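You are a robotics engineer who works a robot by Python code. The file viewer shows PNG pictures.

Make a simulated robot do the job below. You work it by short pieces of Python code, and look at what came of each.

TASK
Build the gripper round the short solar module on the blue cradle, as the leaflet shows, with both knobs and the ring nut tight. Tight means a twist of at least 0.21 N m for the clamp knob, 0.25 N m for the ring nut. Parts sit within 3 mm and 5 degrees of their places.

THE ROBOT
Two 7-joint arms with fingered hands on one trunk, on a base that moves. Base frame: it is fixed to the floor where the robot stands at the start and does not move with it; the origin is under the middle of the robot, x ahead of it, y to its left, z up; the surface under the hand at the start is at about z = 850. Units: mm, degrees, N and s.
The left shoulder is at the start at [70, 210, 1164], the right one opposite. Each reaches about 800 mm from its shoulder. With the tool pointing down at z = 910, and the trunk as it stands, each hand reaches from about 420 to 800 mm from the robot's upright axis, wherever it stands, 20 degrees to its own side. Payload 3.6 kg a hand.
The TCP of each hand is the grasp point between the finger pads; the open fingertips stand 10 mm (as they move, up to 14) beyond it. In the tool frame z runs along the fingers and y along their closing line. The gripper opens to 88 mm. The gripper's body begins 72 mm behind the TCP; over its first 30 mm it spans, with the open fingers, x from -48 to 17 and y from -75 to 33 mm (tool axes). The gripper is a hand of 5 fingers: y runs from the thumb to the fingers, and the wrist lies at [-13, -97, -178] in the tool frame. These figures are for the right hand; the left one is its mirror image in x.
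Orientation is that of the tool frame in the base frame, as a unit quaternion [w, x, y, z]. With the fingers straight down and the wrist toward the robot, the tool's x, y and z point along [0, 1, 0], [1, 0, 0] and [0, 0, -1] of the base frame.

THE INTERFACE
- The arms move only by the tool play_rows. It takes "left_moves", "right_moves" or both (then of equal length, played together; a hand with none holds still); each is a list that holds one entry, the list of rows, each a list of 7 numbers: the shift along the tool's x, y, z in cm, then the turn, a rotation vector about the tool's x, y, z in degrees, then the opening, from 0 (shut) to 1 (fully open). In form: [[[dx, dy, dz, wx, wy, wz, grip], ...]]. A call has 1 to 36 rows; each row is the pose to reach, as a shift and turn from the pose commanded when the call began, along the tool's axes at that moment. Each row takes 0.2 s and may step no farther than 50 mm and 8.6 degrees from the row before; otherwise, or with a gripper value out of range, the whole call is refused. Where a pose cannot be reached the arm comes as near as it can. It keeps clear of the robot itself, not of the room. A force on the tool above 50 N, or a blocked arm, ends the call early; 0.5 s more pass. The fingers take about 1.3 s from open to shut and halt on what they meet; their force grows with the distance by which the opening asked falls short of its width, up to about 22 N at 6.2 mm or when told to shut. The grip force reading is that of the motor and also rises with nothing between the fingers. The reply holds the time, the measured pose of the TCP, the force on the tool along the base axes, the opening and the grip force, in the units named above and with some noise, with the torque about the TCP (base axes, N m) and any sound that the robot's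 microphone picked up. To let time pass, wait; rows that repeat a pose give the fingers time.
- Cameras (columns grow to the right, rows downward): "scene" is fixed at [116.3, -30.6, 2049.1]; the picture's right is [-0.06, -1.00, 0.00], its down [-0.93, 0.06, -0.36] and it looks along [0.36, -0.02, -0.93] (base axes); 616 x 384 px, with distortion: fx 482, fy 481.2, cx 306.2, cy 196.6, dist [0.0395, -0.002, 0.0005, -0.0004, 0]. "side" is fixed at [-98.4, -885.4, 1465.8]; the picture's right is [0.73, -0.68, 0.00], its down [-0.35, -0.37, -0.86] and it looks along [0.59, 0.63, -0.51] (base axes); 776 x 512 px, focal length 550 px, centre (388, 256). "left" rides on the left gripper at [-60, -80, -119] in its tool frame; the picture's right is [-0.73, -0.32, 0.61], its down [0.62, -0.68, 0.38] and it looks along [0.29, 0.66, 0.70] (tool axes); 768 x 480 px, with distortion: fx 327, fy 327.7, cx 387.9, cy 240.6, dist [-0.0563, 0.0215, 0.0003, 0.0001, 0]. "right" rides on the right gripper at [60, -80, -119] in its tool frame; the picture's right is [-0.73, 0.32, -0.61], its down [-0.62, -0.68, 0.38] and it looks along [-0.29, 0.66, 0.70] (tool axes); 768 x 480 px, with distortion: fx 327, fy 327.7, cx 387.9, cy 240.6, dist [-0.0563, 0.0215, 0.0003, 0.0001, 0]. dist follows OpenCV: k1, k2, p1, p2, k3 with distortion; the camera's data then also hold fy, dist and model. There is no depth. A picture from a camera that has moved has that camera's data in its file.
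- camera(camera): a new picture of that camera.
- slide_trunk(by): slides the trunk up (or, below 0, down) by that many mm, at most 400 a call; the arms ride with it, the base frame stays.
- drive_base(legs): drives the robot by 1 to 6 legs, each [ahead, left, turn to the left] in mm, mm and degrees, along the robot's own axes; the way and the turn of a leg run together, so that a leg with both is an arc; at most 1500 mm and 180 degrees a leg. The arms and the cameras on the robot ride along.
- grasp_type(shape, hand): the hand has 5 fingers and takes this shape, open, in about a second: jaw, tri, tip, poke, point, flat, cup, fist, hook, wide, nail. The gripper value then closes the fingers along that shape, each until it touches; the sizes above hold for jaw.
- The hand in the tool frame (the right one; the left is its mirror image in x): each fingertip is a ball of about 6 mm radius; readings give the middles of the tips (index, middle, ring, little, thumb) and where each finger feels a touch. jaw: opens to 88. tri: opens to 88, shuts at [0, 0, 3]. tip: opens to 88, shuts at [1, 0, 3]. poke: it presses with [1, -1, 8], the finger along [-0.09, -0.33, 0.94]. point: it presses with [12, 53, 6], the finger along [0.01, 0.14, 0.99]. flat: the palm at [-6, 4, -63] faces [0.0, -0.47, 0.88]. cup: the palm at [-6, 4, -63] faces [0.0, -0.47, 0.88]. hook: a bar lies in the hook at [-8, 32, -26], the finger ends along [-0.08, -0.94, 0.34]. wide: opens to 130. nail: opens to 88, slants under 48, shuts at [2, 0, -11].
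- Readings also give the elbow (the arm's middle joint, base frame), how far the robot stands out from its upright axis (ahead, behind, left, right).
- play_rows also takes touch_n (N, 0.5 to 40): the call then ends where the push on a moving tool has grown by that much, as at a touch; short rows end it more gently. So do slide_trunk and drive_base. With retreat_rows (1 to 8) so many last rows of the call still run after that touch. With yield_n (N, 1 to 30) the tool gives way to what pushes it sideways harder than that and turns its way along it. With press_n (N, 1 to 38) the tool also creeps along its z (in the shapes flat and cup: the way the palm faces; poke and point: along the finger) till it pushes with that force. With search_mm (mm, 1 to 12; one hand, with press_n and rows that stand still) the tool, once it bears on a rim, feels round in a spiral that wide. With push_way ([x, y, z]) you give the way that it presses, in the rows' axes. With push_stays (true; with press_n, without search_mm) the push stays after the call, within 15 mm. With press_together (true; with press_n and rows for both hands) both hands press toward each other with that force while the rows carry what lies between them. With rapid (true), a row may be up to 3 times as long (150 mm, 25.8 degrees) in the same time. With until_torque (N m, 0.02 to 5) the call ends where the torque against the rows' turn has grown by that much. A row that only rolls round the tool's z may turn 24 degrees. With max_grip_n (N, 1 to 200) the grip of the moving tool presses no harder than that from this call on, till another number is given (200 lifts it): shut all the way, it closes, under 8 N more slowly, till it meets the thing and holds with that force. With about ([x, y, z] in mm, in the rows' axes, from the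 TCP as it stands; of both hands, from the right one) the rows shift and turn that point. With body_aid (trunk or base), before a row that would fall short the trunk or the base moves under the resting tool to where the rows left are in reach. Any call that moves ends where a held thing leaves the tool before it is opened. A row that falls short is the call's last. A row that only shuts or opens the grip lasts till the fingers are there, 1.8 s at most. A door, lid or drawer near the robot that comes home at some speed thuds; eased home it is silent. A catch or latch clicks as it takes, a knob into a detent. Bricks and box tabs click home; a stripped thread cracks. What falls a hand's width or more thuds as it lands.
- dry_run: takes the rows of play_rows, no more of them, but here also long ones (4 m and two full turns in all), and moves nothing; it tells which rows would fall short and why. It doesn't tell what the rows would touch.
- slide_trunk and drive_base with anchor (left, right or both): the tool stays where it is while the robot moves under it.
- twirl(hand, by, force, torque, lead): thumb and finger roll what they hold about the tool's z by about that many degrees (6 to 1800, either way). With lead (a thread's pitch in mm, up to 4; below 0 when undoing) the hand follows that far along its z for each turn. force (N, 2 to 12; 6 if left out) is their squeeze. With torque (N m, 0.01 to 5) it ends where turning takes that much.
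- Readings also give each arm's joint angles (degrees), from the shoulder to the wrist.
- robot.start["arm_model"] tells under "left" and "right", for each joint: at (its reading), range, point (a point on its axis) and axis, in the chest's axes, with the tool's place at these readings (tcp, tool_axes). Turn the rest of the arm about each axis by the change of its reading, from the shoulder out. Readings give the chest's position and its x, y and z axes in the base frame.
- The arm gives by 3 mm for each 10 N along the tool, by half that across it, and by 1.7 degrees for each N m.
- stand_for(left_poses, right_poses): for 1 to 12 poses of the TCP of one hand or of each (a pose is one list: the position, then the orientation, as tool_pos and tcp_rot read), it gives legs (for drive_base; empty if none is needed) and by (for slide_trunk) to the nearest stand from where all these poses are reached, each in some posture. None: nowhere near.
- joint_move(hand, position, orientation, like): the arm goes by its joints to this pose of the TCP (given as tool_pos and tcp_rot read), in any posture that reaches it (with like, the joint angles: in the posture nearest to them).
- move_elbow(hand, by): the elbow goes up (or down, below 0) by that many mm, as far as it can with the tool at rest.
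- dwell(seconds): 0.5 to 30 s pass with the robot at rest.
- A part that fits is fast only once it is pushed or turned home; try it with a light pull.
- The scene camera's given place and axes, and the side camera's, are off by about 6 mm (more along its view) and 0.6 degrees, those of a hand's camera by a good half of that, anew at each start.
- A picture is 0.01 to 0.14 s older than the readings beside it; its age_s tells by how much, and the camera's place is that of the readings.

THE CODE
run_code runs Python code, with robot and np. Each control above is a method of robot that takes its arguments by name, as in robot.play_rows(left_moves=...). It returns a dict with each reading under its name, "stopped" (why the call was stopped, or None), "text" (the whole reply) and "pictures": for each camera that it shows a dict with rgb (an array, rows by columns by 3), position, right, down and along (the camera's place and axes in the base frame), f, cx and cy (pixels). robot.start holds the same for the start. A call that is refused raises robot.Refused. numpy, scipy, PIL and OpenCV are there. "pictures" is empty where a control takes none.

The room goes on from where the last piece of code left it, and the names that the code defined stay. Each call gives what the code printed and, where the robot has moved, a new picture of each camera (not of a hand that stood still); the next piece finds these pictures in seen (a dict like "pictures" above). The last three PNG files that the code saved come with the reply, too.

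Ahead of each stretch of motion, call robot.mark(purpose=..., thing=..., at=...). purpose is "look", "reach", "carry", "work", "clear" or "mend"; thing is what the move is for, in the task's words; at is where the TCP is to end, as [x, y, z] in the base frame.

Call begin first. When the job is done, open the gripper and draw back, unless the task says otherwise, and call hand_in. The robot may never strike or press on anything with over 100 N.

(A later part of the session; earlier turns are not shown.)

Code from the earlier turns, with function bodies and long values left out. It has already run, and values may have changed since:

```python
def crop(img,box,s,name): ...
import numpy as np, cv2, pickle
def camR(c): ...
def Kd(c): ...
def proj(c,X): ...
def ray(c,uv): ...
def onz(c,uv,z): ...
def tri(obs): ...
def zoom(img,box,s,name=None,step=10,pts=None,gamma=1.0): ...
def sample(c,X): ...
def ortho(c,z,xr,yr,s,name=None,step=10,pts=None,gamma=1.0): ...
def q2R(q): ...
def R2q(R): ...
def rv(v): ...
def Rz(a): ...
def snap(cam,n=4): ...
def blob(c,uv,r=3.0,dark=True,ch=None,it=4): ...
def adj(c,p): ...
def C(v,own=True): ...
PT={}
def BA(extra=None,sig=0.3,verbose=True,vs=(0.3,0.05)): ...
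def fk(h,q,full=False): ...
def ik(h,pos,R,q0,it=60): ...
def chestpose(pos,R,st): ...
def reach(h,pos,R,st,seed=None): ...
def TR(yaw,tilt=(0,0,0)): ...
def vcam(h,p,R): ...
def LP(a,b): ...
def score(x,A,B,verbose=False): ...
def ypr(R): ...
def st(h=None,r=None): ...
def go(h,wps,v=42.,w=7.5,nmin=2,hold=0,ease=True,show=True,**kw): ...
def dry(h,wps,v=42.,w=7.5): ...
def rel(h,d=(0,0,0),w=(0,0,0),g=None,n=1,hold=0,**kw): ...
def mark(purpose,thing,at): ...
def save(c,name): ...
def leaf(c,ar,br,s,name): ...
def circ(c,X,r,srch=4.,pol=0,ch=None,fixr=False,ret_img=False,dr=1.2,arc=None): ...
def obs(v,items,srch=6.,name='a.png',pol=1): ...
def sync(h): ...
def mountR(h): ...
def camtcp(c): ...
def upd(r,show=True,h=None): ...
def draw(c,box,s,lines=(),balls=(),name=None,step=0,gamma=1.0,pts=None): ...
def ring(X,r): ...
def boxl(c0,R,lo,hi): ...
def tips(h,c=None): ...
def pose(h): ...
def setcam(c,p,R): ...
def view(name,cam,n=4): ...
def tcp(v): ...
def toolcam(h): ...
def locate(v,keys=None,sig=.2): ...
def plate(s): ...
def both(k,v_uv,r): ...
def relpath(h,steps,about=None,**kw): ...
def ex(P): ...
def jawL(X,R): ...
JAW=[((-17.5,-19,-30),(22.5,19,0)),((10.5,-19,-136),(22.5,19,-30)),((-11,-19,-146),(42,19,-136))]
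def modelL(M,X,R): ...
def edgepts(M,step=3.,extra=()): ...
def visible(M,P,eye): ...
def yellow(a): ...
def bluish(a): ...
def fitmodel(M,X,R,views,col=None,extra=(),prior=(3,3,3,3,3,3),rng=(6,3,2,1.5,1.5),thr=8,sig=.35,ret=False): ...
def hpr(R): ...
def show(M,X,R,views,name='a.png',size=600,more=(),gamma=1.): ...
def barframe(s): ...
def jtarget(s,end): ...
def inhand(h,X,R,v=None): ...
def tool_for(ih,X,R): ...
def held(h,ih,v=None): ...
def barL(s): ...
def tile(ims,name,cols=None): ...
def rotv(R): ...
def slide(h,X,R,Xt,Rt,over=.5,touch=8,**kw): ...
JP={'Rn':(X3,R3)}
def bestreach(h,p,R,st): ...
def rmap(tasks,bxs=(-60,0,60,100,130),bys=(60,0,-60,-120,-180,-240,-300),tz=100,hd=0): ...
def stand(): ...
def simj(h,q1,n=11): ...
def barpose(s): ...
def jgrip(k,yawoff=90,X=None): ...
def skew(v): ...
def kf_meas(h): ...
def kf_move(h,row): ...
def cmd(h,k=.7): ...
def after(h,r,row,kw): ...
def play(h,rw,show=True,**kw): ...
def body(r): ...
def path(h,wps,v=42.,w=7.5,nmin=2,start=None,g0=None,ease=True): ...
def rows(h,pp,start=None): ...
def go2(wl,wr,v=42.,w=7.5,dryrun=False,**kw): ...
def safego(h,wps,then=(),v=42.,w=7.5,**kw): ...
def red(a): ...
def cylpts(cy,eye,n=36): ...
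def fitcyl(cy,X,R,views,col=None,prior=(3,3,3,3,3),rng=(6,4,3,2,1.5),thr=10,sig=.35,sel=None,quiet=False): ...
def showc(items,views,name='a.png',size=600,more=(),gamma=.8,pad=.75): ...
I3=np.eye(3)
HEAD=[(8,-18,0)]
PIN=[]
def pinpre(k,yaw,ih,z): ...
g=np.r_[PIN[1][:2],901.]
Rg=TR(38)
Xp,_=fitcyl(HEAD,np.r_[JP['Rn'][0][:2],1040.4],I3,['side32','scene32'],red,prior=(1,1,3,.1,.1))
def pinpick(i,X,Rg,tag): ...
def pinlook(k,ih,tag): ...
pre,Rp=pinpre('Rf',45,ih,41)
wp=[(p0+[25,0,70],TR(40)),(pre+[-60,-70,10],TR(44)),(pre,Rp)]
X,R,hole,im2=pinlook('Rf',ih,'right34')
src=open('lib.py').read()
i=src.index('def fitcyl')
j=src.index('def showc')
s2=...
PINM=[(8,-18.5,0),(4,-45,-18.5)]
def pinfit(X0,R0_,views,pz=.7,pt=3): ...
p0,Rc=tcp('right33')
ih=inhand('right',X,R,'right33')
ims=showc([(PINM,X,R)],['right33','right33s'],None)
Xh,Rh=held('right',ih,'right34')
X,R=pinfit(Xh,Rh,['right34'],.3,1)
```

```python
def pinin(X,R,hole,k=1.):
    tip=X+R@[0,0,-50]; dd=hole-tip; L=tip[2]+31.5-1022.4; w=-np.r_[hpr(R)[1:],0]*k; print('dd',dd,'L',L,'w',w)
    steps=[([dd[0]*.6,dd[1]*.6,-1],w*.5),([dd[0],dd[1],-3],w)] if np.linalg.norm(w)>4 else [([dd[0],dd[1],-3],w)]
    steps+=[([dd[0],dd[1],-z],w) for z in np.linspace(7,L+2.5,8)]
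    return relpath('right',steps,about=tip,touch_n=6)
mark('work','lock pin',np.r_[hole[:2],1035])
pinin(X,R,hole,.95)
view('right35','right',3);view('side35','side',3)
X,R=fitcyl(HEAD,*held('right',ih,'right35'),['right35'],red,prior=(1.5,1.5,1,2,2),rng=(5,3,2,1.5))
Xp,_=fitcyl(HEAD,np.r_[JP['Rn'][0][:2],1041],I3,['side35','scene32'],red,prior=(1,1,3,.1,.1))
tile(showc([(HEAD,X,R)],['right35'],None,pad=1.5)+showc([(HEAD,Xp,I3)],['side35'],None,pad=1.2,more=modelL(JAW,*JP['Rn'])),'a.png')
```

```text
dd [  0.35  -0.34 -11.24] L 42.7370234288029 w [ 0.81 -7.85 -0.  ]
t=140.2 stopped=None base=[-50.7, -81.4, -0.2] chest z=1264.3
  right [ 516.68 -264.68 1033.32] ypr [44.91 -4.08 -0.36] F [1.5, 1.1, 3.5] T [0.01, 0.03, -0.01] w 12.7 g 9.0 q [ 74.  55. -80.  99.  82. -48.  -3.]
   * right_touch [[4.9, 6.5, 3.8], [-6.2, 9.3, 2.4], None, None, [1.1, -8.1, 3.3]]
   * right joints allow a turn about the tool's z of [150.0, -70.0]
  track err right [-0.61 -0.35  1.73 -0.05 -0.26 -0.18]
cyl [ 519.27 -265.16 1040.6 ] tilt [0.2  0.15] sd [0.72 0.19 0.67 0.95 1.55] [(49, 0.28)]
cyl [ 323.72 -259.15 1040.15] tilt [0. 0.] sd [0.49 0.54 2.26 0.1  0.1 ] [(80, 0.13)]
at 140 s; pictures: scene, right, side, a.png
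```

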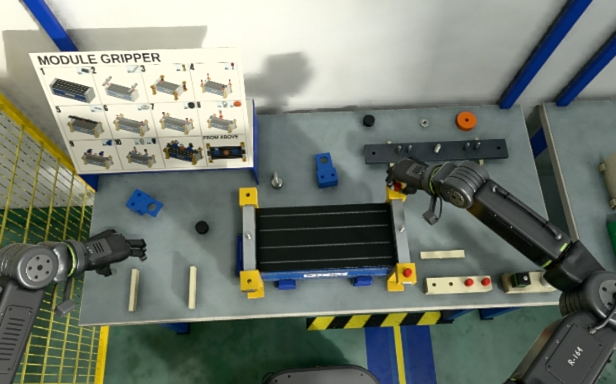

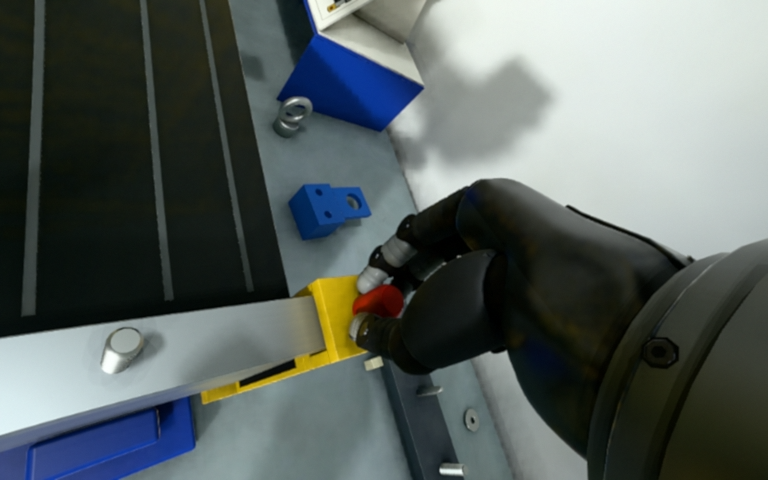

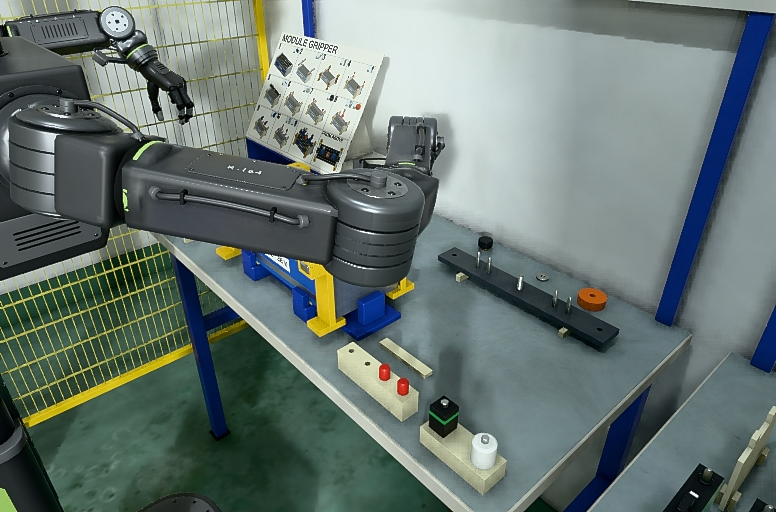

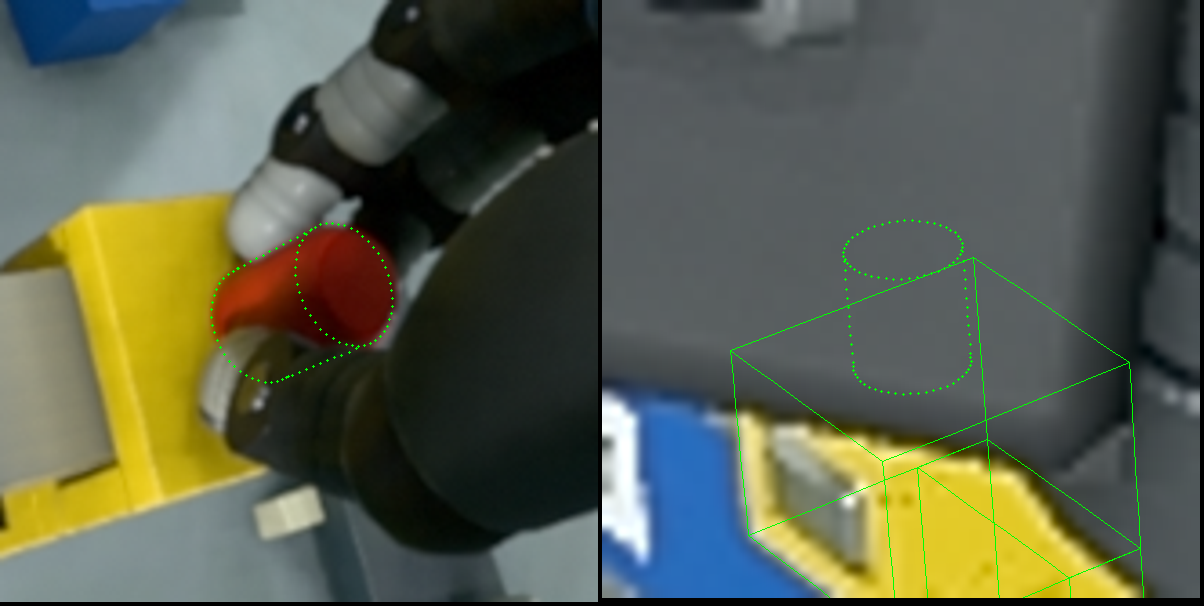

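```python
def pinrelease():
    p0,Rc=pose('right'); mark('clear','lock pin',p0+[0,0,40])
    relpath('right',[([0,0,1],[0,0,0],.2),([0,0,1.5],[0,0,0],.36)],show=False); return p0
def pinpick(i,Rg,tag):
    view(tag+'h','right',4)
    X,_=fitcyl(HEAD,PIN[i],I3,[tag+'h'],red,prior=(3,3,.3,.1,.1)); print(PIN[i])
    assert np.linalg.norm(X-PIN[i])<3.5
    g=np.r_[(X*.7+PIN[i]*.3)[:2],902.]
    go('right',[(g+[0,0,15],Rg,.34),(g,Rg,.33)],v=20)
    rel('right',g=0.05,max_grip_n=9)
    rel('right',(0,0,46),n=3)
    view(tag,'right',3);view(tag+'s','side',3)
    p0,Rc=pose('right'); zin=905.3-(p0[2]-46)
    X,R=pinfit(p0+[0,0,zin],I3,[tag,tag+'s'])
    ih=inhand('right',X,R,tag); print('in hand',ih[0],hpr(R))
    return ih,showc([(PINM,X,R)],[tag,tag+'s'],None,size=450)
def pinlook(k,ih,tag):
    view(tag,'right',4);view(tag+'l','left',4)
    Xh,Rh=held('right',ih,tag)
    X,R=pinfit(Xh,Rh,[tag],.3,1)
    o=circ(C(tag),np.r_[JP[k][0][:2],1022.4],4.6,4,1); print('hole',o[:3],'tip',X+R@[0,0,-50],Xh+Rh@[0,0,-50])
    return X,R,o[0],showc([(PINM,X,R)],[tag,tag+'l'],None,more=[ring(o[0],4.6)],pad=1.1,size=450)
p0=pinrelease()
g=np.r_[PIN[2][:2],902.]; Rg=TR(38)
wp=[(p0+[0,0,32],None,.36),(p0+[-50,-75,42],TR(42)),(g+[15,0,110],TR(40),.36),(g+[0,0,35],Rg,.35)]
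mark('reach','lock pin',g)
safego('right',wp,[(g,Rg)])
ih,ims=pinpick(2,Rg,'right36')
pre,Rp=pinpre('Lf',55,ih,41); p0,Rc=pose('right')
mark('carry','lock pin',pre-[0,0,41])
wp=[(p0+[20,0,90],TR(40)),([385,-330,1105],TR(44)),(pre+[-25,-80,28],TR(53)),(pre,Rp)]
safego('right',wp,[(pre-[0,0,40],Rp)])
X,R,hole,im2=pinlook('Lf',ih,'right37')
tile(ims+im2,'a.png')
```

```text
track err right [-0.68 -0.78  0.47 -0.18 -0.1  -0.2 ]
t=145.5 stopped=None base=[-50.7, -81.4, -0.3] chest z=1265.0
  right [ 319.9  -430.69  936.9 ] ypr [38.42 -0.22  0.1 ] F [0.5, 0.0, 0.0] T [0.0, -0.01, 0.03] w 31.8 g 0.1 q [ 56.  95. -89. 121.  88. -24. -20.]
   * right joints allow a turn about the tool's z of [0.0, 0.0]
  track err right [ 0.68  0.83  0.06  0.18 -0.13  0.37]
cyl [ 318.69 -432.35  905.38] tilt [-0.  0.] sd [0.2  0.08 0.29 0.1  0.1 ] [(72, 0.39)]
[ 318.95 -431.61  905.22]
t=146.6 stopped=None base=[-50.7, -81.4, -0.3] chest z=1265.0
  right [ 320.31 -431.35  903.34] ypr [37.9   0.11 -0.08] F [0.1, 0.4, 0.0] T [0.02, 0.02, 0.0] w 29.1 g 0.0 q [ 53.  92. -91. 117.  83. -19. -17.]
   * right joints allow a turn about the tool's z of [0.0, 0.0]
  track err right [ 1.68  1.02  1.39 -0.09  0.01 -0.01]
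t=147.9 stopped=None base=[-50.7, -81.4, -0.3] chest z=1265.0
  right [ 320.22 -431.53  903.  ] ypr [37.9   0.21 -0.05] F [-1.5, -1.0, -0.4] T [-0.03, -0.02, 0.0] w 14.1 g 8.5 q [ 53.  92. -91. 117.  83. -19. -17.]
   * right_mean force [-0.58, -0.59, 0.12]
   * right_touch [[5.4, 8.2, 2.9], [-4.2, 7.7, 2.1], None, None, [0.5, -6.8, 1.9]]
   * right joints allow a turn about the tool's z of [0.0, 0.0]
  track err right [ 1.47  0.66  0.74 -0.1   0.1  -0.01]
t=149.1 stopped=None base=[-50.7, -81.3, -0.3] chest z=1265.0
  right [ 319.42 -431.14  948.2 ] ypr [37.91  0.2  -0.04] F [0.1, -0.6, -0.6] T [0.0, 0.0, 0.03] w 13.9 g 8.7 q [ 55.  97. -87. 122.  88. -26. -18.]
   * right_touch [[5.2, 9.4, 3.0], [-4.0, 7.6, 1.4], None, None, [-0.3, -7.1, 1.5]]
   * right joints allow a turn about the tool's z of [0.0, -140.0]
  track err right [ 0.21  0.99 -0.24 -0.07  0.08  0.  ]
cyl [ 320.26 -429.8   951.96] tilt [-3.02  3.43] sd [0.43 0.11 0.43 0.32 1.11] [(74, 0.33), (27, 0.25)]
in hand [ 0.54  1.48 -3.77] [ 0.   -3.02  3.43]
t=153.4 stopped=None base=[-50.7, -81.4, -0.3] chest z=1269.0
  right [ 523.87   71.82 1078.46] ypr [54.73 -4.15  0.37] F [0.1, 0.6, 0.9] T [-0.01, 0.0, -0.01] w 13.9 g 9.1 q [ 80.   3. -79.  71.  69. -56.  13.]
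   * right_touch [[5.2, 9.3, 3.2], [-5.7, 7.1, 2.3], None, None, [-0.1, -7.5, 2.0]]
   * right joints allow a turn about the tool's z of [90.0, -50.0]
  track err right [-1.8  -1.07  0.66 -0.11  0.25 -0.26]
cyl [ 524.69   73.27 1082.4 ] tilt [-0.15 -0.27] sd [0.33 0.19 0.29 0.63 0.87] [(68, 0.64)]
hole (array([ 525.73,   72.98, 1022.4 ]), np.float64(4.529782708542922), np.float64(0.22688653312200216)) tip [ 524.93   73.14 1032.4 ] [ 523.94   73.01 1032.33]
at 153 s; pictures: scene, right, side, a.png
```

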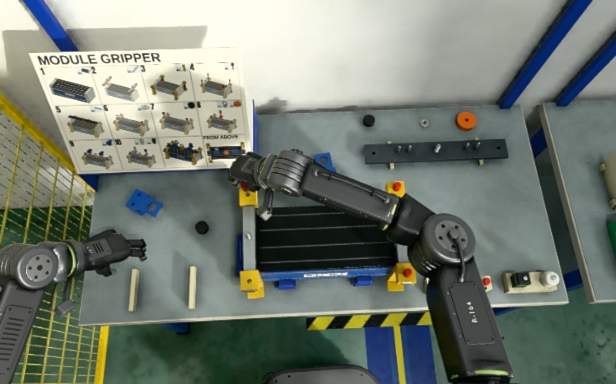

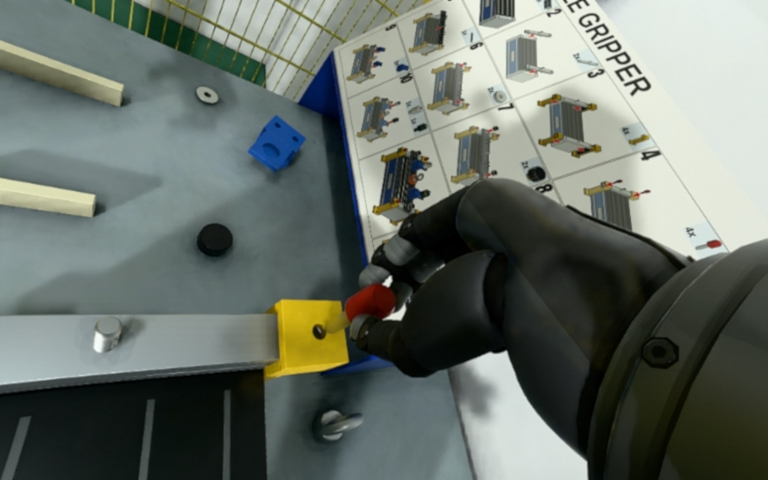

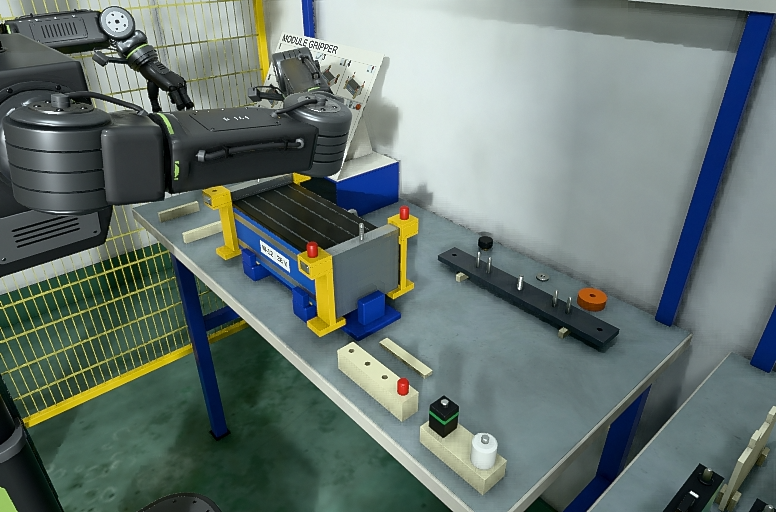

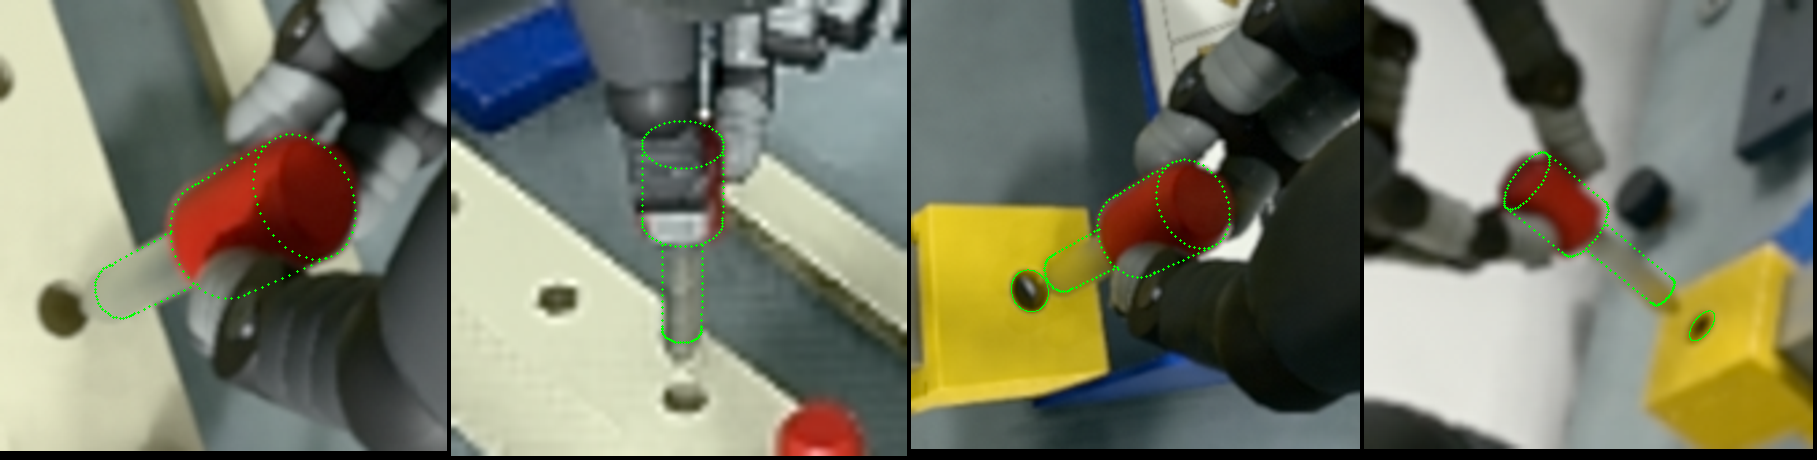

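```python
mark('work','lock pin',np.r_[hole[:2],1037])
r=pinin(X,R,hole)
Xh,Rh=held('right',ih); print('head top',Xh)
if Xh[2]<1043:
    p0=pinrelease()
    g=np.r_[PIN[3][:2],902.]; Rg=TR(32)
    wp=[(p0+[0,0,32],None,.36),(p0+[-30,-90,52],TR(52)),([385,-350,1085],TR(40)),(g+[10,0,100],TR(34),.36),(g+[0,0,35],Rg,.35)]
    mark('reach','lock pin',g)
    safego('right',wp,[(g,Rg)])
    ih,ims=pinpick(3,Rg,'right38')
    pre,Rp=pinpre('Ln',65,ih,41); p0,Rc=pose('right')
    mark('carry','lock pin',pre-[0,0,41])
    wp=[(p0+[12,5,90],TR(38)),([365,-340,1108],TR(50)),(pre+[12,-90,28],TR(63)),(pre,Rp)]
    safego('right',wp,[(pre-[0,0,40],Rp)])
    X,R,hole,im2=pinlook('Ln',ih,'right39')
    tile(ims+im2,'a.png')
```

```text
dd [  0.81  -0.15 -10.  ] L 41.49892012547082 w [ 0.15  0.27 -0.  ]
t=155.6 stopped=None base=[-50.7, -81.4, -0.3] chest z=1266.2
  right [ 526.03   73.37 1036.61] ypr [54.68 -4.21  0.46] F [-1.8, -2.1, 2.5] T [-0.02, 0.04, -0.01] w 13.9 g 9.0 q [ 78.   3. -82.  68.  68. -52.  13.]
   * right_touch [[5.8, 8.1, 1.7], [-4.7, 6.5, 2.0], None, None, [0.4, -7.3, 1.9]]
   * right joints allow a turn about the tool's z of [80.0, -50.0]
  track err right [-0.35  1.29  1.97 -0.16 -0.02 -0.28]
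head top [ 526.31   74.64 1040.48]
  track err right [-0.74  0.9   0.34 -0.14 -0.02 -0.24]
t=163.1 stopped=None base=[-50.7, -81.4, -0.3] chest z=1268.2
  right [ 319.26 -474.93  936.71] ypr [32.27 -0.07  0.41] F [-0.1, -1.0, 0.2] T [0.0, 0.01, -0.02] w 31.5 g 0.0 q [ 62.  98. -96. 116.  96. -23. -26.]
   * right joints allow a turn about the tool's z of [0.0, -130.0]
  track err right [ 0.18 -3.43  0.11  0.35  0.15  0.21]
cyl [ 317.89 -472.45  905.17] tilt [0. 0.] sd [0.2  0.08 0.29 0.1  0.1 ] [(70, 0.38)]
[ 318.35 -471.13  904.99]
t=164.2 stopped=None base=[-50.7, -81.4, -0.3] chest z=1268.2
  right [ 317.48 -472.07  901.14] ypr [31.72  0.3   0.01] F [-0.4, -0.9, 0.6] T [0.02, -0.02, -0.01] w 29.8 g 0.0 q [ 59.  94. -98. 113.  92. -17. -23.]
   * right joints allow a turn about the tool's z of [0.0, 0.0]
  track err right [-0.62 -0.76 -0.77 -0.06  0.29 -0.24]
t=165.7 stopped=None base=[-50.7, -81.4, -0.3] chest z=1268.2
  right [ 317.8  -472.21  901.06] ypr [31.71  0.3  -0.  ] F [0.8, -0.1, 0.4] T [-0.01, 0.03, 0.0] w 11.7 g 7.8 q [ 59.  94. -98. 113.  91. -17. -23.]
   * right_mean force [-0.08, 0.06, 0.03]
   * right_touch [[5.3, 7.1, 2.6], [-5.4, 6.3, 2.5], None, None, [-0.5, -8.9, 2.2]]
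   * right joints allow a turn about the tool's z of [0.0, 0.0]
  track err right [ 0.02 -0.79 -0.75 -0.07  0.22 -0.19]
t=166.9 stopped=None base=[-50.7, -81.4, -0.3] chest z=1268.2
  right [ 320.03 -471.13  947.28] ypr [31.74  0.28  0.  ] F [-1.2, 1.1, 0.1] T [-0.02, -0.02, 0.01] w 10.9 g 8.9 q [ 61.  99. -93. 118.  93. -24. -21.]
   * right_touch [[6.6, 6.9, 3.0], [-3.4, 6.0, 3.8], None, None, [0.1, -7.9, 1.3]]
   * right joints allow a turn about the tool's z of [0.0, -120.0]
  track err right [ 2.45  0.48 -0.41 -0.04  0.16 -0.12]
cyl [ 319.27 -470.64  953.19] tilt [-0.49  1.81] sd [0.36 0.1  0.34 0.27 1.03] [(74, 0.23), (44, 0.21)]
in hand [ 0.81 -0.42 -5.91] [ 0.   -0.49  1.81]
t=171.5 stopped=None base=[-50.7, -81.4, -0.3] chest z=1266.9
  right [ 327.22   76.44 1075.15] ypr [65.07 -1.84 -0.55] F [0.2, 0.1, -0.7] T [-0.02, 0.02, 0.03] w 10.8 g 9.0 q [ 80.   9. -84. 112.  58. -67.  40.]
   * right_touch [[6.4, 7.8, 2.9], [-4.7, 6.1, 2.4], None, None, [0.7, -7.8, 1.7]]
   * right joints allow a turn about the tool's z of [80.0, -100.0]
  track err right [-2.71  1.42 -0.56  0.28 -0.12  0.05]
cyl [ 326.15   76.52 1080.97] tilt [-0.33 -1.23] sd [0.29 0.19 0.29 0.54 0.8 ] [(74, 0.35)]
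hole (array([ 330.08,   73.88, 1022.4 ]), np.float64(4.565719405929884), np.float64(0.23226380461632212)) tip [ 327.23   76.23 1030.98] [ 326.31   76.5  1031.04]
at 172 s; pictures: scene, right, side, a.png
```

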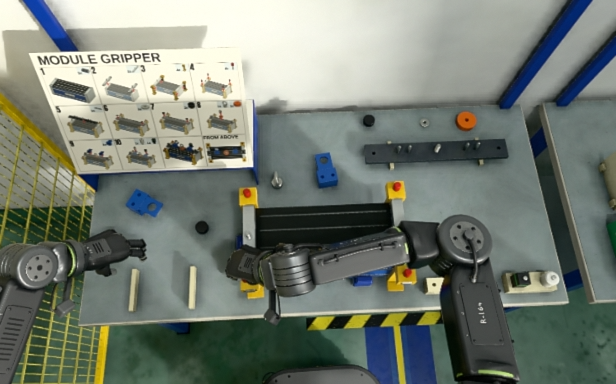

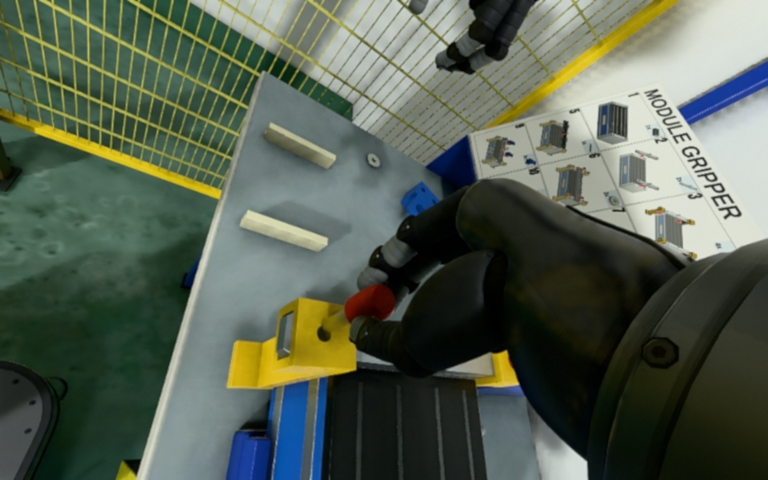

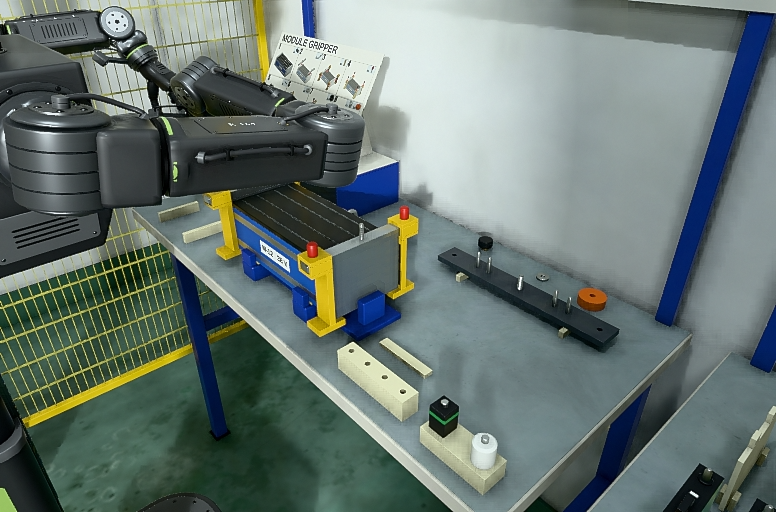

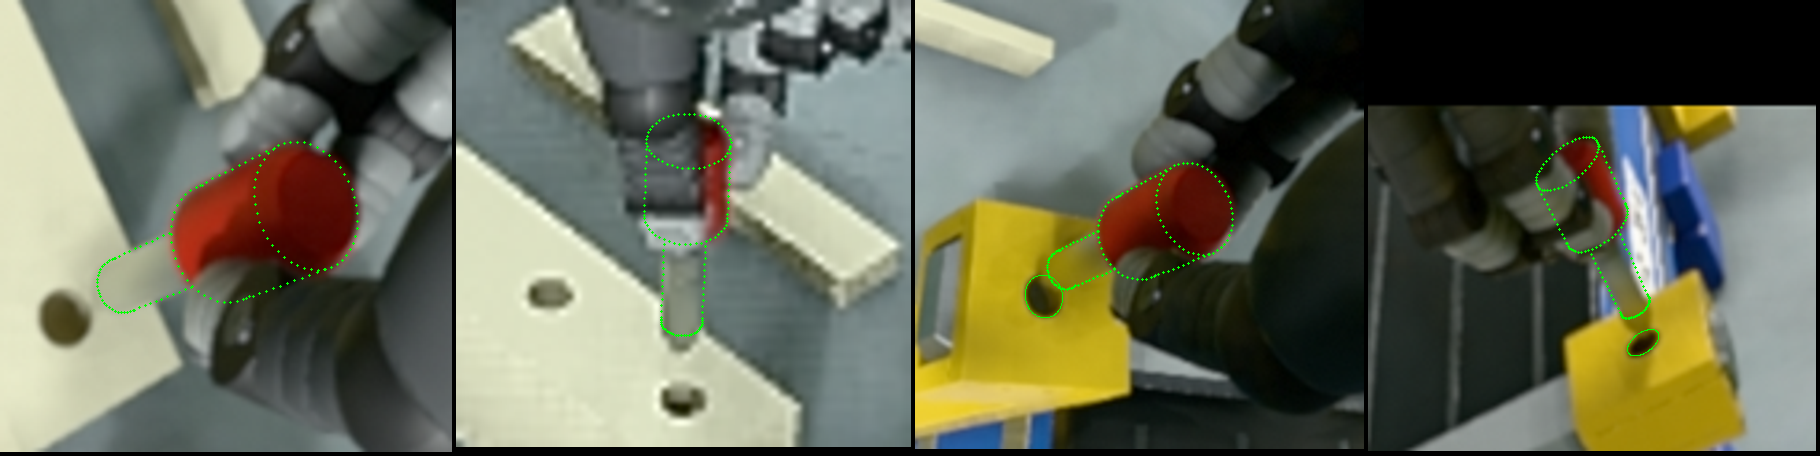

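```python
mark('work','lock pin',np.r_[hole[:2],1035])
r=pinin(X,R,hole-np.array([.4,-.4,0]))
Xh,Rh=held('right',ih); print('head top',Xh)
BEAM=[((-25,-190,-10),(25,190,0))]; BEAMH=[((0,-168,0),4.3),((0,168,0),4.3)]
bc=(PT['bL']+PT['bR'])/2; d=PT['bL']-PT['bR']; byaw=np.degrees(np.arctan2(-d[0],d[1])); print(bc,byaw,np.linalg.norm(d))
L=modelL(BEAM,bc,Rz(byaw))+[ring(bc+Rz(byaw)@[0,y,z],r) for y,r in((0,4),(-76,3),(-104,3),(76,3),(104,3)) for z in(0,30)]
tile([draw(C('right3'),(260,130,480,480),3,L,gamma=.7),draw(C('side2'),(430,230,630,360),6,L,gamma=.7)],'a.png')
```

```text
dd [ 2.45 -1.95 -8.58] L 40.08136155032469 w [ 0.33  1.23 -0.  ]
t=174.0 stopped=None base=[-50.7, -81.4, -0.3] chest z=1267.1
  right [ 330.93   73.01 1034.78] ypr [65.14 -1.43  0.39] F [-0.7, -0.1, 5.0] T [0.02, 0.0, 0.0] w 11.2 g 8.7 q [ 75.  10. -87. 110.  54. -63.  38.]
   * right_touch [[6.8, 7.4, 3.2], [-5.5, 6.0, 4.1], None, None, [0.4, -7.7, 2.6]]
   * right joints allow a turn about the tool's z of [80.0, -110.0]
  track err right [-1.37  0.14  0.1  -0.08 -0.29  0.09]
head top [ 330.     72.82 1040.69]
[ 680.04 -417.75  874.56] -1.005536996378877 335.56685398493767
at 174 s; pictures: scene, right, side, a.png
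```

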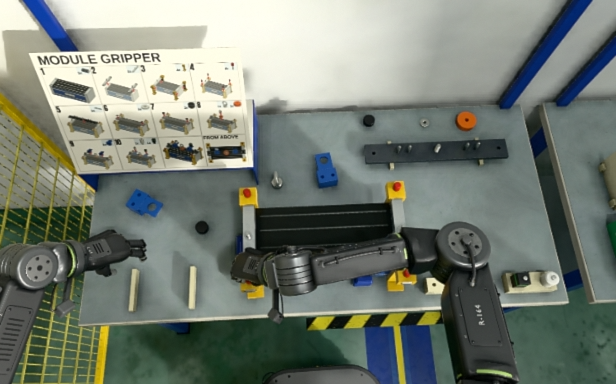

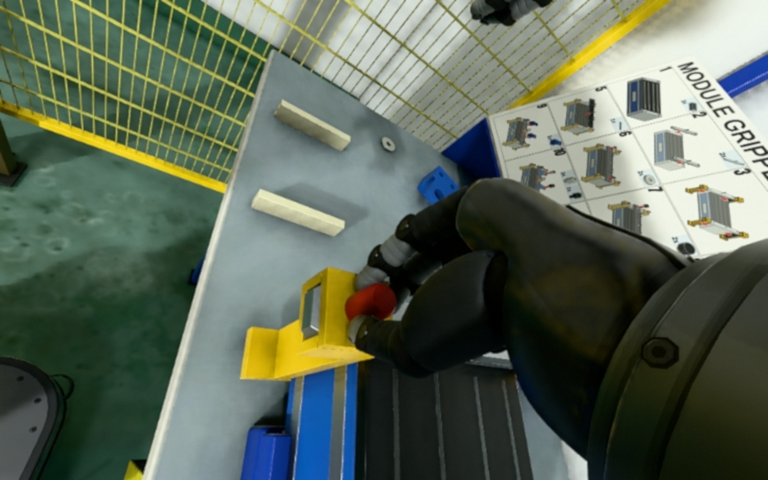

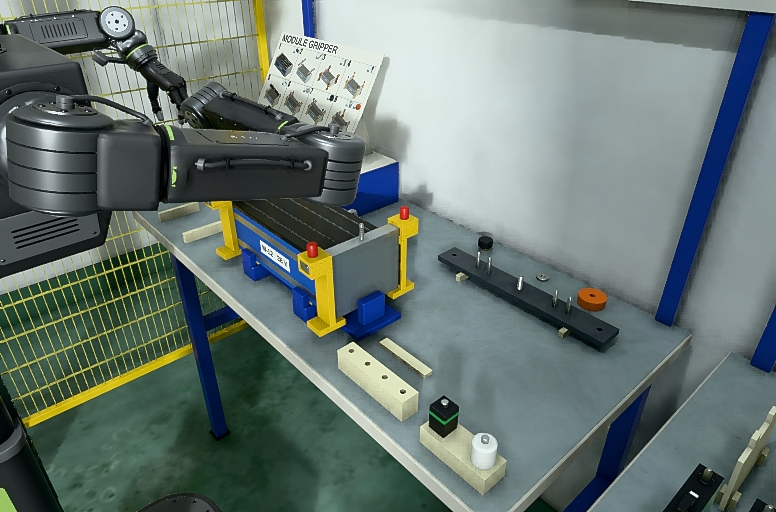

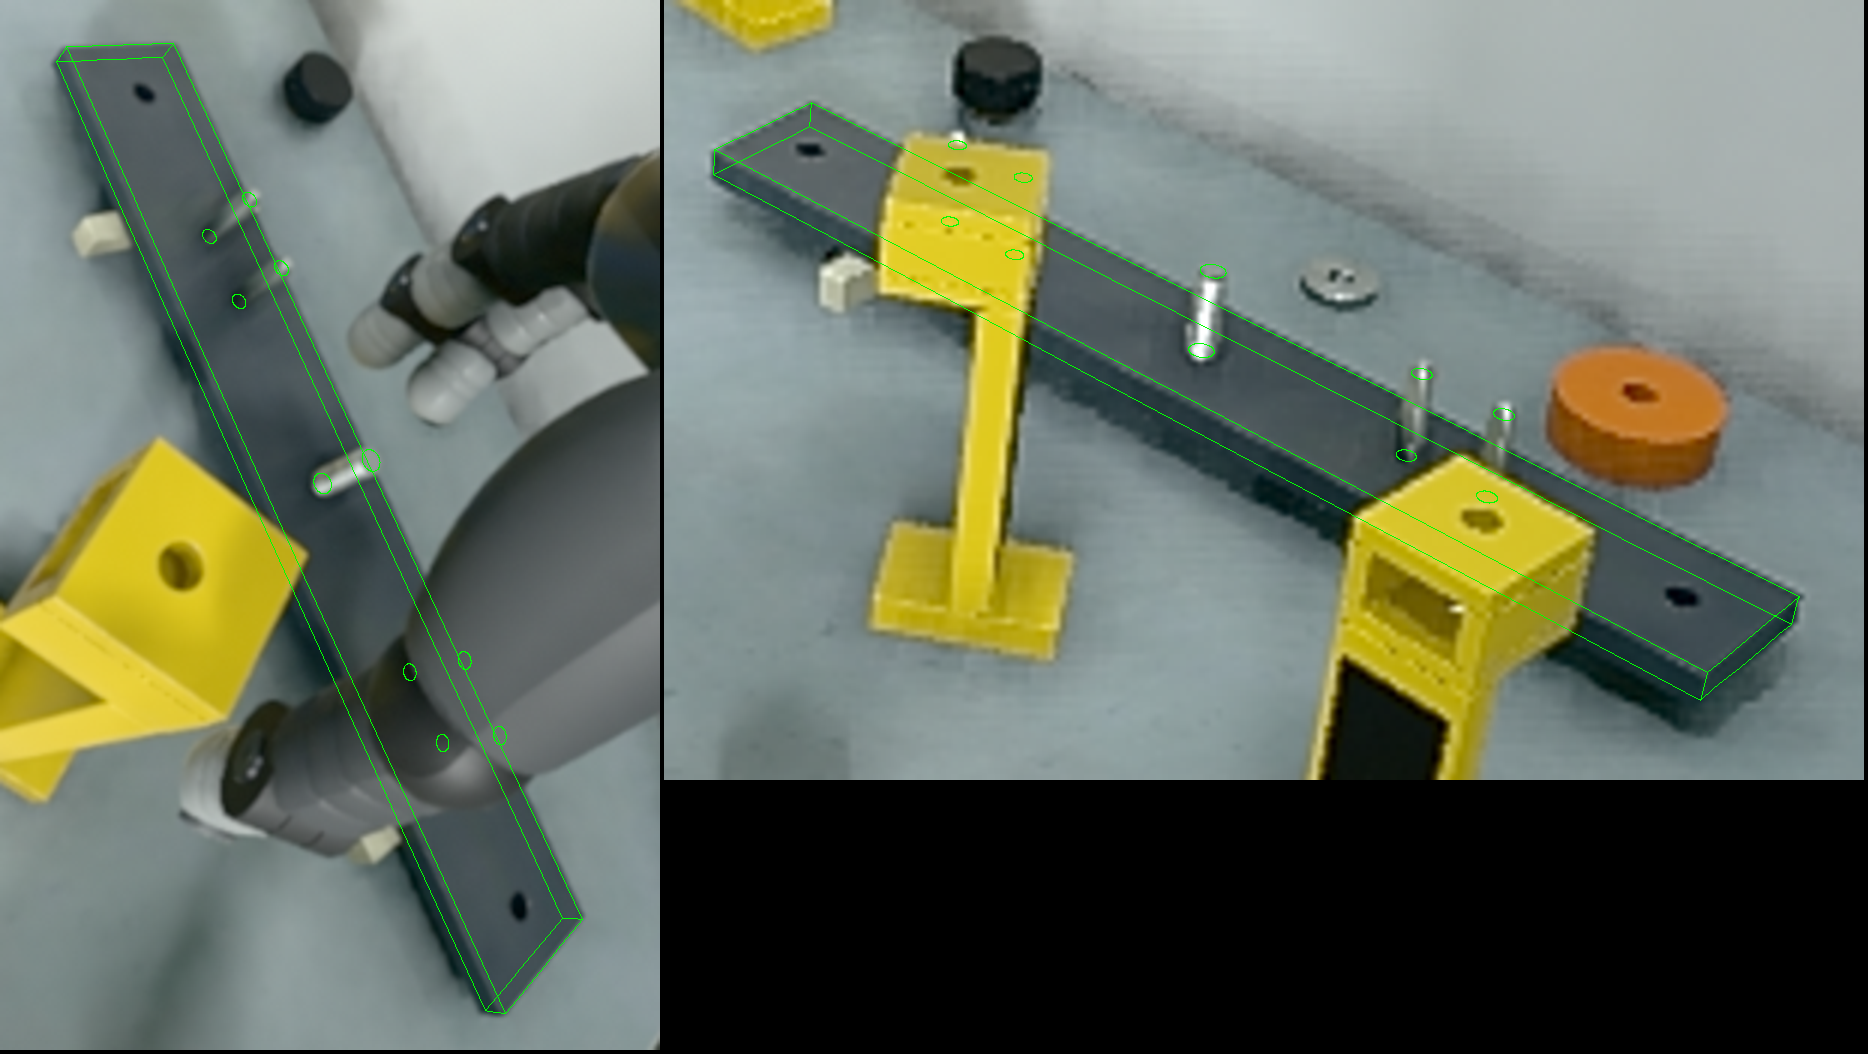

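```python
T_=[('beam','right',(680,-418,872),[-1]),('beamput','right',(424,-93,1025),[-1]),('beamhov','right',(424,-93,1090),[-1]),('wR','right',(781,-407,858),[0,20]),('knobR','right',(785,-248,868),[0,20]),('orange','right',(772,-519,862),[-10,10]),
('ring','right',(620,15,880),[20,60,100]),('k1','right',(620,-120,875),[7]),('k1y','right',(620,-120,875),[97]),('Rstud','right',(421,-262,1035),[30,60,90]),('mid','right',(424,-93,1060),[40,80]),('kRput','right',(423,-183,1050),[-1]),('kRputy','right',(423,-183,1050),[89]),
('sensB','right',(312,-560,900),[0,30,60]),('sensW','right',(312,-625,900),[0,30,60]),('wL','left',(492,426,858),[0,30]),('knobL','left',(517,222,868),[-20,10]),('k2','left',(585,370,875),[-30]),('Lstud','left',(427,75,1035),[-30,-60,-90]),('kLput','left',(426,-3,1050),[-91])]
for s_ in[(100,-200,0,100),(80,-180,0,80),(70,-160,0,50),(90,-160,0,100)]:
    print(s_,{n:[int(bestreach(h,p,TR(y),s_)[0]) for y in ys] for n,h,p,ys in T_})
```

```text
(100, -200, 0, 100) {'beam': [28], 'beamput': [2], 'beamhov': [6], 'wR': [18, 14], 'knobR': [11, 10], 'orange': [19, 15], 'ring': [0, 5, -99], 'k1': [12], 'k1y': [21], 'Rstud': [-99, -99, 7], 'mid': [14, 20], 'kRput': [6], 'kRputy': [12], 'sensB': [2, 10, 17], 'sensW': [12, 21, 27], 'wL': [27, 35], 'knobL': [43, 34], 'k2': [13], 'Lstud': [-99, 7, 17], 'kLput': [9]}
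(80, -180, 0, 80) {'beam': [29], 'beamput': [8], 'beamhov': [12], 'wR': [14, 9], 'knobR': [8, 6], 'orange': [13, 7], 'ring': [4, 8, -99], 'k1': [13], 'k1y': [20], 'Rstud': [-99, -99, 10], 'mid': [14, 20], 'kRput': [5], 'kRputy': [14], 'sensB': [3, 11, 20], 'sensW': [14, 23, 32], 'wL': [30, 38], 'knobL': [40, 32], 'k2': [17], 'Lstud': [-99, 7, 16], 'kLput': [12]}
(70, -160, 0, 50) {'beam': [29], 'beamput': [11], 'beamhov': [13], 'wR': [14, 7], 'knobR': [10, 7], 'orange': [11, 3], 'ring': [9, 13, -99], 'k1': [14], 'k1y': [19], 'Rstud': [-99, 1, 11], 'mid': [12, 20], 'kRput': [3], 'kRputy': [14], 'sensB': [3, 12, 21], 'sensW': [15, 23, 29], 'wL': [35, 42], 'knobL': [36, 28], 'k2': [22], 'Lstud': [-99, 7, 13], 'kLput': [13]}
(90, -160, 0, 100) {'beam': [32], 'beamput': [8], 'beamhov': [12], 'wR': [14, 8], 'knobR': [11, 9], 'orange': [12, 4], 'ring': [8, 12, -99], 'k1': [13], 'k1y': [22], 'Rstud': [-99, -99, 8], 'mid': [9, 16], 'kRput': [0], 'kRputy': [10], 'sensB': [8, 17, 25], 'sensW': [19, 21, 26], 'wL': [32, 40], 'knobL': [38, 30], 'k2': [21], 'Lstud': [-99, 4, 14], 'kLput': [9]}
at 174 s; pictures: none, as the robot has not moved
```

```python
for s_ in[(55,-170,0,0),(55,-170,0,50),(55,-170,0,150),(55,-170,0,220),(55,-130,0,0),(55,-130,0,200),(70,-130,0,30)]:
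    print(s_,{n:[int(bestreach(h,p,TR(y),s_)[0]) for y in ys] for n,h,p,ys in T_})
```

```text
(55, -170, 0, 0) {'beam': [25], 'beamput': [13], 'beamhov': [12], 'wR': [14, 7], 'knobR': [8, 5], 'orange': [12, 5], 'ring': [7, 10, -99], 'k1': [15], 'k1y': [16], 'Rstud': [-99, 5, 15], 'mid': [18, 26], 'kRput': [8], 'kRputy': [19], 'sensB': [-99, 7, 17], 'sensW': [9, 20, 24], 'wL': [35, 42], 'knobL': [36, 27], 'k2': [21], 'Lstud': [1, 12, 7], 'kLput': [12]}
(55, -170, 0, 50) {'beam': [29], 'beamput': [11], 'beamhov': [13], 'wR': [7, -99], 'knobR': [-5, -99], 'orange': [5, -99], 'ring': [5, 8, -99], 'k1': [15], 'k1y': [16], 'Rstud': [-99, 4, 15], 'mid': [16, 24], 'kRput': [7], 'kRputy': [18], 'sensB': [2, 12, 21], 'sensW': [14, 24, 31], 'wL': [32, 39], 'knobL': [40, 32], 'k2': [17], 'Lstud': [0, 11, 12], 'kLput': [16]}
(55, -170, 0, 150) {'beam': [27], 'beamput': [5], 'beamhov': [9], 'wR': [-99, -99], 'knobR': [-99, -99], 'orange': [-99, -99], 'ring': [-99, -99, -99], 'k1': [21], 'k1y': [-99], 'Rstud': [1, 8, 18], 'mid': [16, 26], 'kRput': [5], 'kRputy': [21], 'sensB': [16, 21, 20], 'sensW': [26, 8, 12], 'wL': [21, 29], 'knobL': [41, 44], 'k2': [-99], 'Lstud': [5, 15, 22], 'kLput': [20]}
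(55, -170, 0, 220) {'beam': [16], 'beamput': [0], 'beamhov': [5], 'wR': [-99, -99], 'knobR': [-99, -99], 'orange': [-99, -99], 'ring': [-99, -99, -99], 'k1': [16], 'k1y': [-99], 'Rstud': [9, 15, 25], 'mid': [12, 28], 'kRput': [0], 'kRputy': [26], 'sensB': [29, 37, 20], 'sensW': [29, 45, 9], 'wL': [5, 18], 'knobL': [33, 38], 'k2': [-99], 'Lstud': [12, 21, 28], 'kLput': [25]}
(55, -130, 0, 0) {'beam': [27], 'beamput': [13], 'beamhov': [12], 'wR': [12, 3], 'knobR': [11, 8], 'orange': [6, -99], 'ring': [15, 19, 2], 'k1': [15], 'k1y': [16], 'Rstud': [-99, 5, 15], 'mid': [12, 21], 'kRput': [3], 'kRputy': [17], 'sensB': [5, 15, 25], 'sensW': [18, 22, 18], 'wL': [41, 42], 'knobL': [30, 23], 'k2': [27], 'Lstud': [-99, 9, 11], 'kLput': [15]}
(55, -130, 0, 200) {'beam': [18], 'beamput': [1], 'beamhov': [5], 'wR': [-99, -99], 'knobR': [-99, -99], 'orange': [-99, -99], 'ring': [-2, -99, -99], 'k1': [24], 'k1y': [-99], 'Rstud': [5, 12, 23], 'mid': [13, 25], 'kRput': [-99], 'kRputy': [22], 'sensB': [31, 40, -99], 'sensW': [-99, -99, -99], 'wL': [21, 28], 'knobL': [39, 42], 'k2': [-99], 'Lstud': [7, 16, 26], 'kLput': [22]}
(70, -130, 0, 30) {'beam': [29], 'beamput': [12], 'beamhov': [13], 'wR': [15, 8], 'knobR': [14, 12], 'orange': [10, -1], 'ring': [16, 20, 7], 'k1': [14], 'k1y': [18], 'Rstud': [-99, 1, 11], 'mid': [9, 17], 'kRput': [-99], 'kRputy': [13], 'sensB': [6, 16, 26], 'sensW': [19, 21, 21], 'wL': [41, 45], 'knobL': [30, 23], 'k2': [29], 'Lstud': [-99, 5, 13], 'kLput': [13]}
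at 174 s; pictures: none, as the robot has not moved
```

```python
p0=pinrelease()
g=np.r_[bc[:2],872.5]; Rg=TR(byaw)
mark('reach','beam',g)
wp=[(p0+[0,0,35],None,.36),(p0+[45,-90,65],TR(58),.5),([500,-260,1100],TR(25),.7),([560,-335,1075],TR(8),.8)]
safego('right',wp,max_grip_n=200)
view('right40','right',3)
body(robot.drive_base(legs=[[111,-84,0]]))
body(robot.slide_trunk(by=-70))
safego('right',[(g+[0,0,50],Rg,.8)],[(g,Rg)])
view('right41','right',4);view('left41','left',4);view('side41','side',4);view('scene41','scene',4)
```

```text
track err right [-0.68 -0.42 -0.41 -0.16 -0.17  0.07]
t=180.2 stopped=None base=[-50.7, -81.4, -0.3] chest z=1270.3
  right [ 561.9  -334.6  1074.79] ypr [ 7.97 -0.06  0.19] F [-0.3, 0.7, -0.2] T [-0.02, 0.02, 0.02] w 70.3 g 0.2 q [ 77.  54. -75.  94.  63. -63.  35.]
   * right joints allow a turn about the tool's z of [90.0, -80.0]
  track err right [ 1.85  0.39  0.24  0.16 -0.07 -0.01]
t=182.4 stopped=None base=[60.6, -162.7, -0.2] chest z=1270.0
  left [ 473.13  217.39 1110.34] ypr [-60.43  -0.23   0.19] F [-0.2, -0.2, 0.1] T [-0.01, 0.0, -0.01] w 44.2 g 0.1 q [ 83.  93. -80. 108. 119. -67. -51.]
  right [ 672.17 -418.88 1074.54] ypr [8.01 0.14 0.2 ] F [-0.2, -0.3, 0.4] T [0.01, 0.01, -0.01] w 70.3 g 0.0 q [ 77.  54. -75.  94.  63. -63.  35.]
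t=183.9 stopped=None base=[60.6, -162.7, -0.2] chest z=1200.7
  left [ 473.05  217.34 1041.22] ypr [-60.37  -0.31   0.28] F [0.9, -0.3, -0.9] T [0.01, 0.0, 0.03] w 44.2 g 0.0 q [ 82.  93. -78. 108. 119. -67. -51.]
  right [ 671.26 -419.3  1004.86] ypr [8.01 0.02 0.13] F [0.3, -0.6, 0.0] T [0.04, 0.02, -0.02] w 70.3 g 0.1 q [ 78.  54. -76.  94.  63. -63.  35.]
t=185.0 stopped=None base=[60.6, -162.7, -0.2] chest z=1200.7
  right [ 680.3  -418.99  919.7 ] ypr [-1.15 -0.27  0.1 ] F [-0.8, -0.2, -0.3] T [0.02, 0.0, 0.02] w 70.3 g 0.1 q [ 69.  49. -78.  89.  49. -58.  49.]
   * right joints allow a turn about the tool's z of [90.0, -90.0]
  track err right [ 0.25 -1.24 -2.8   0.1  -0.27 -0.14]
at 185 s; pictures: scene, right, left, side
```

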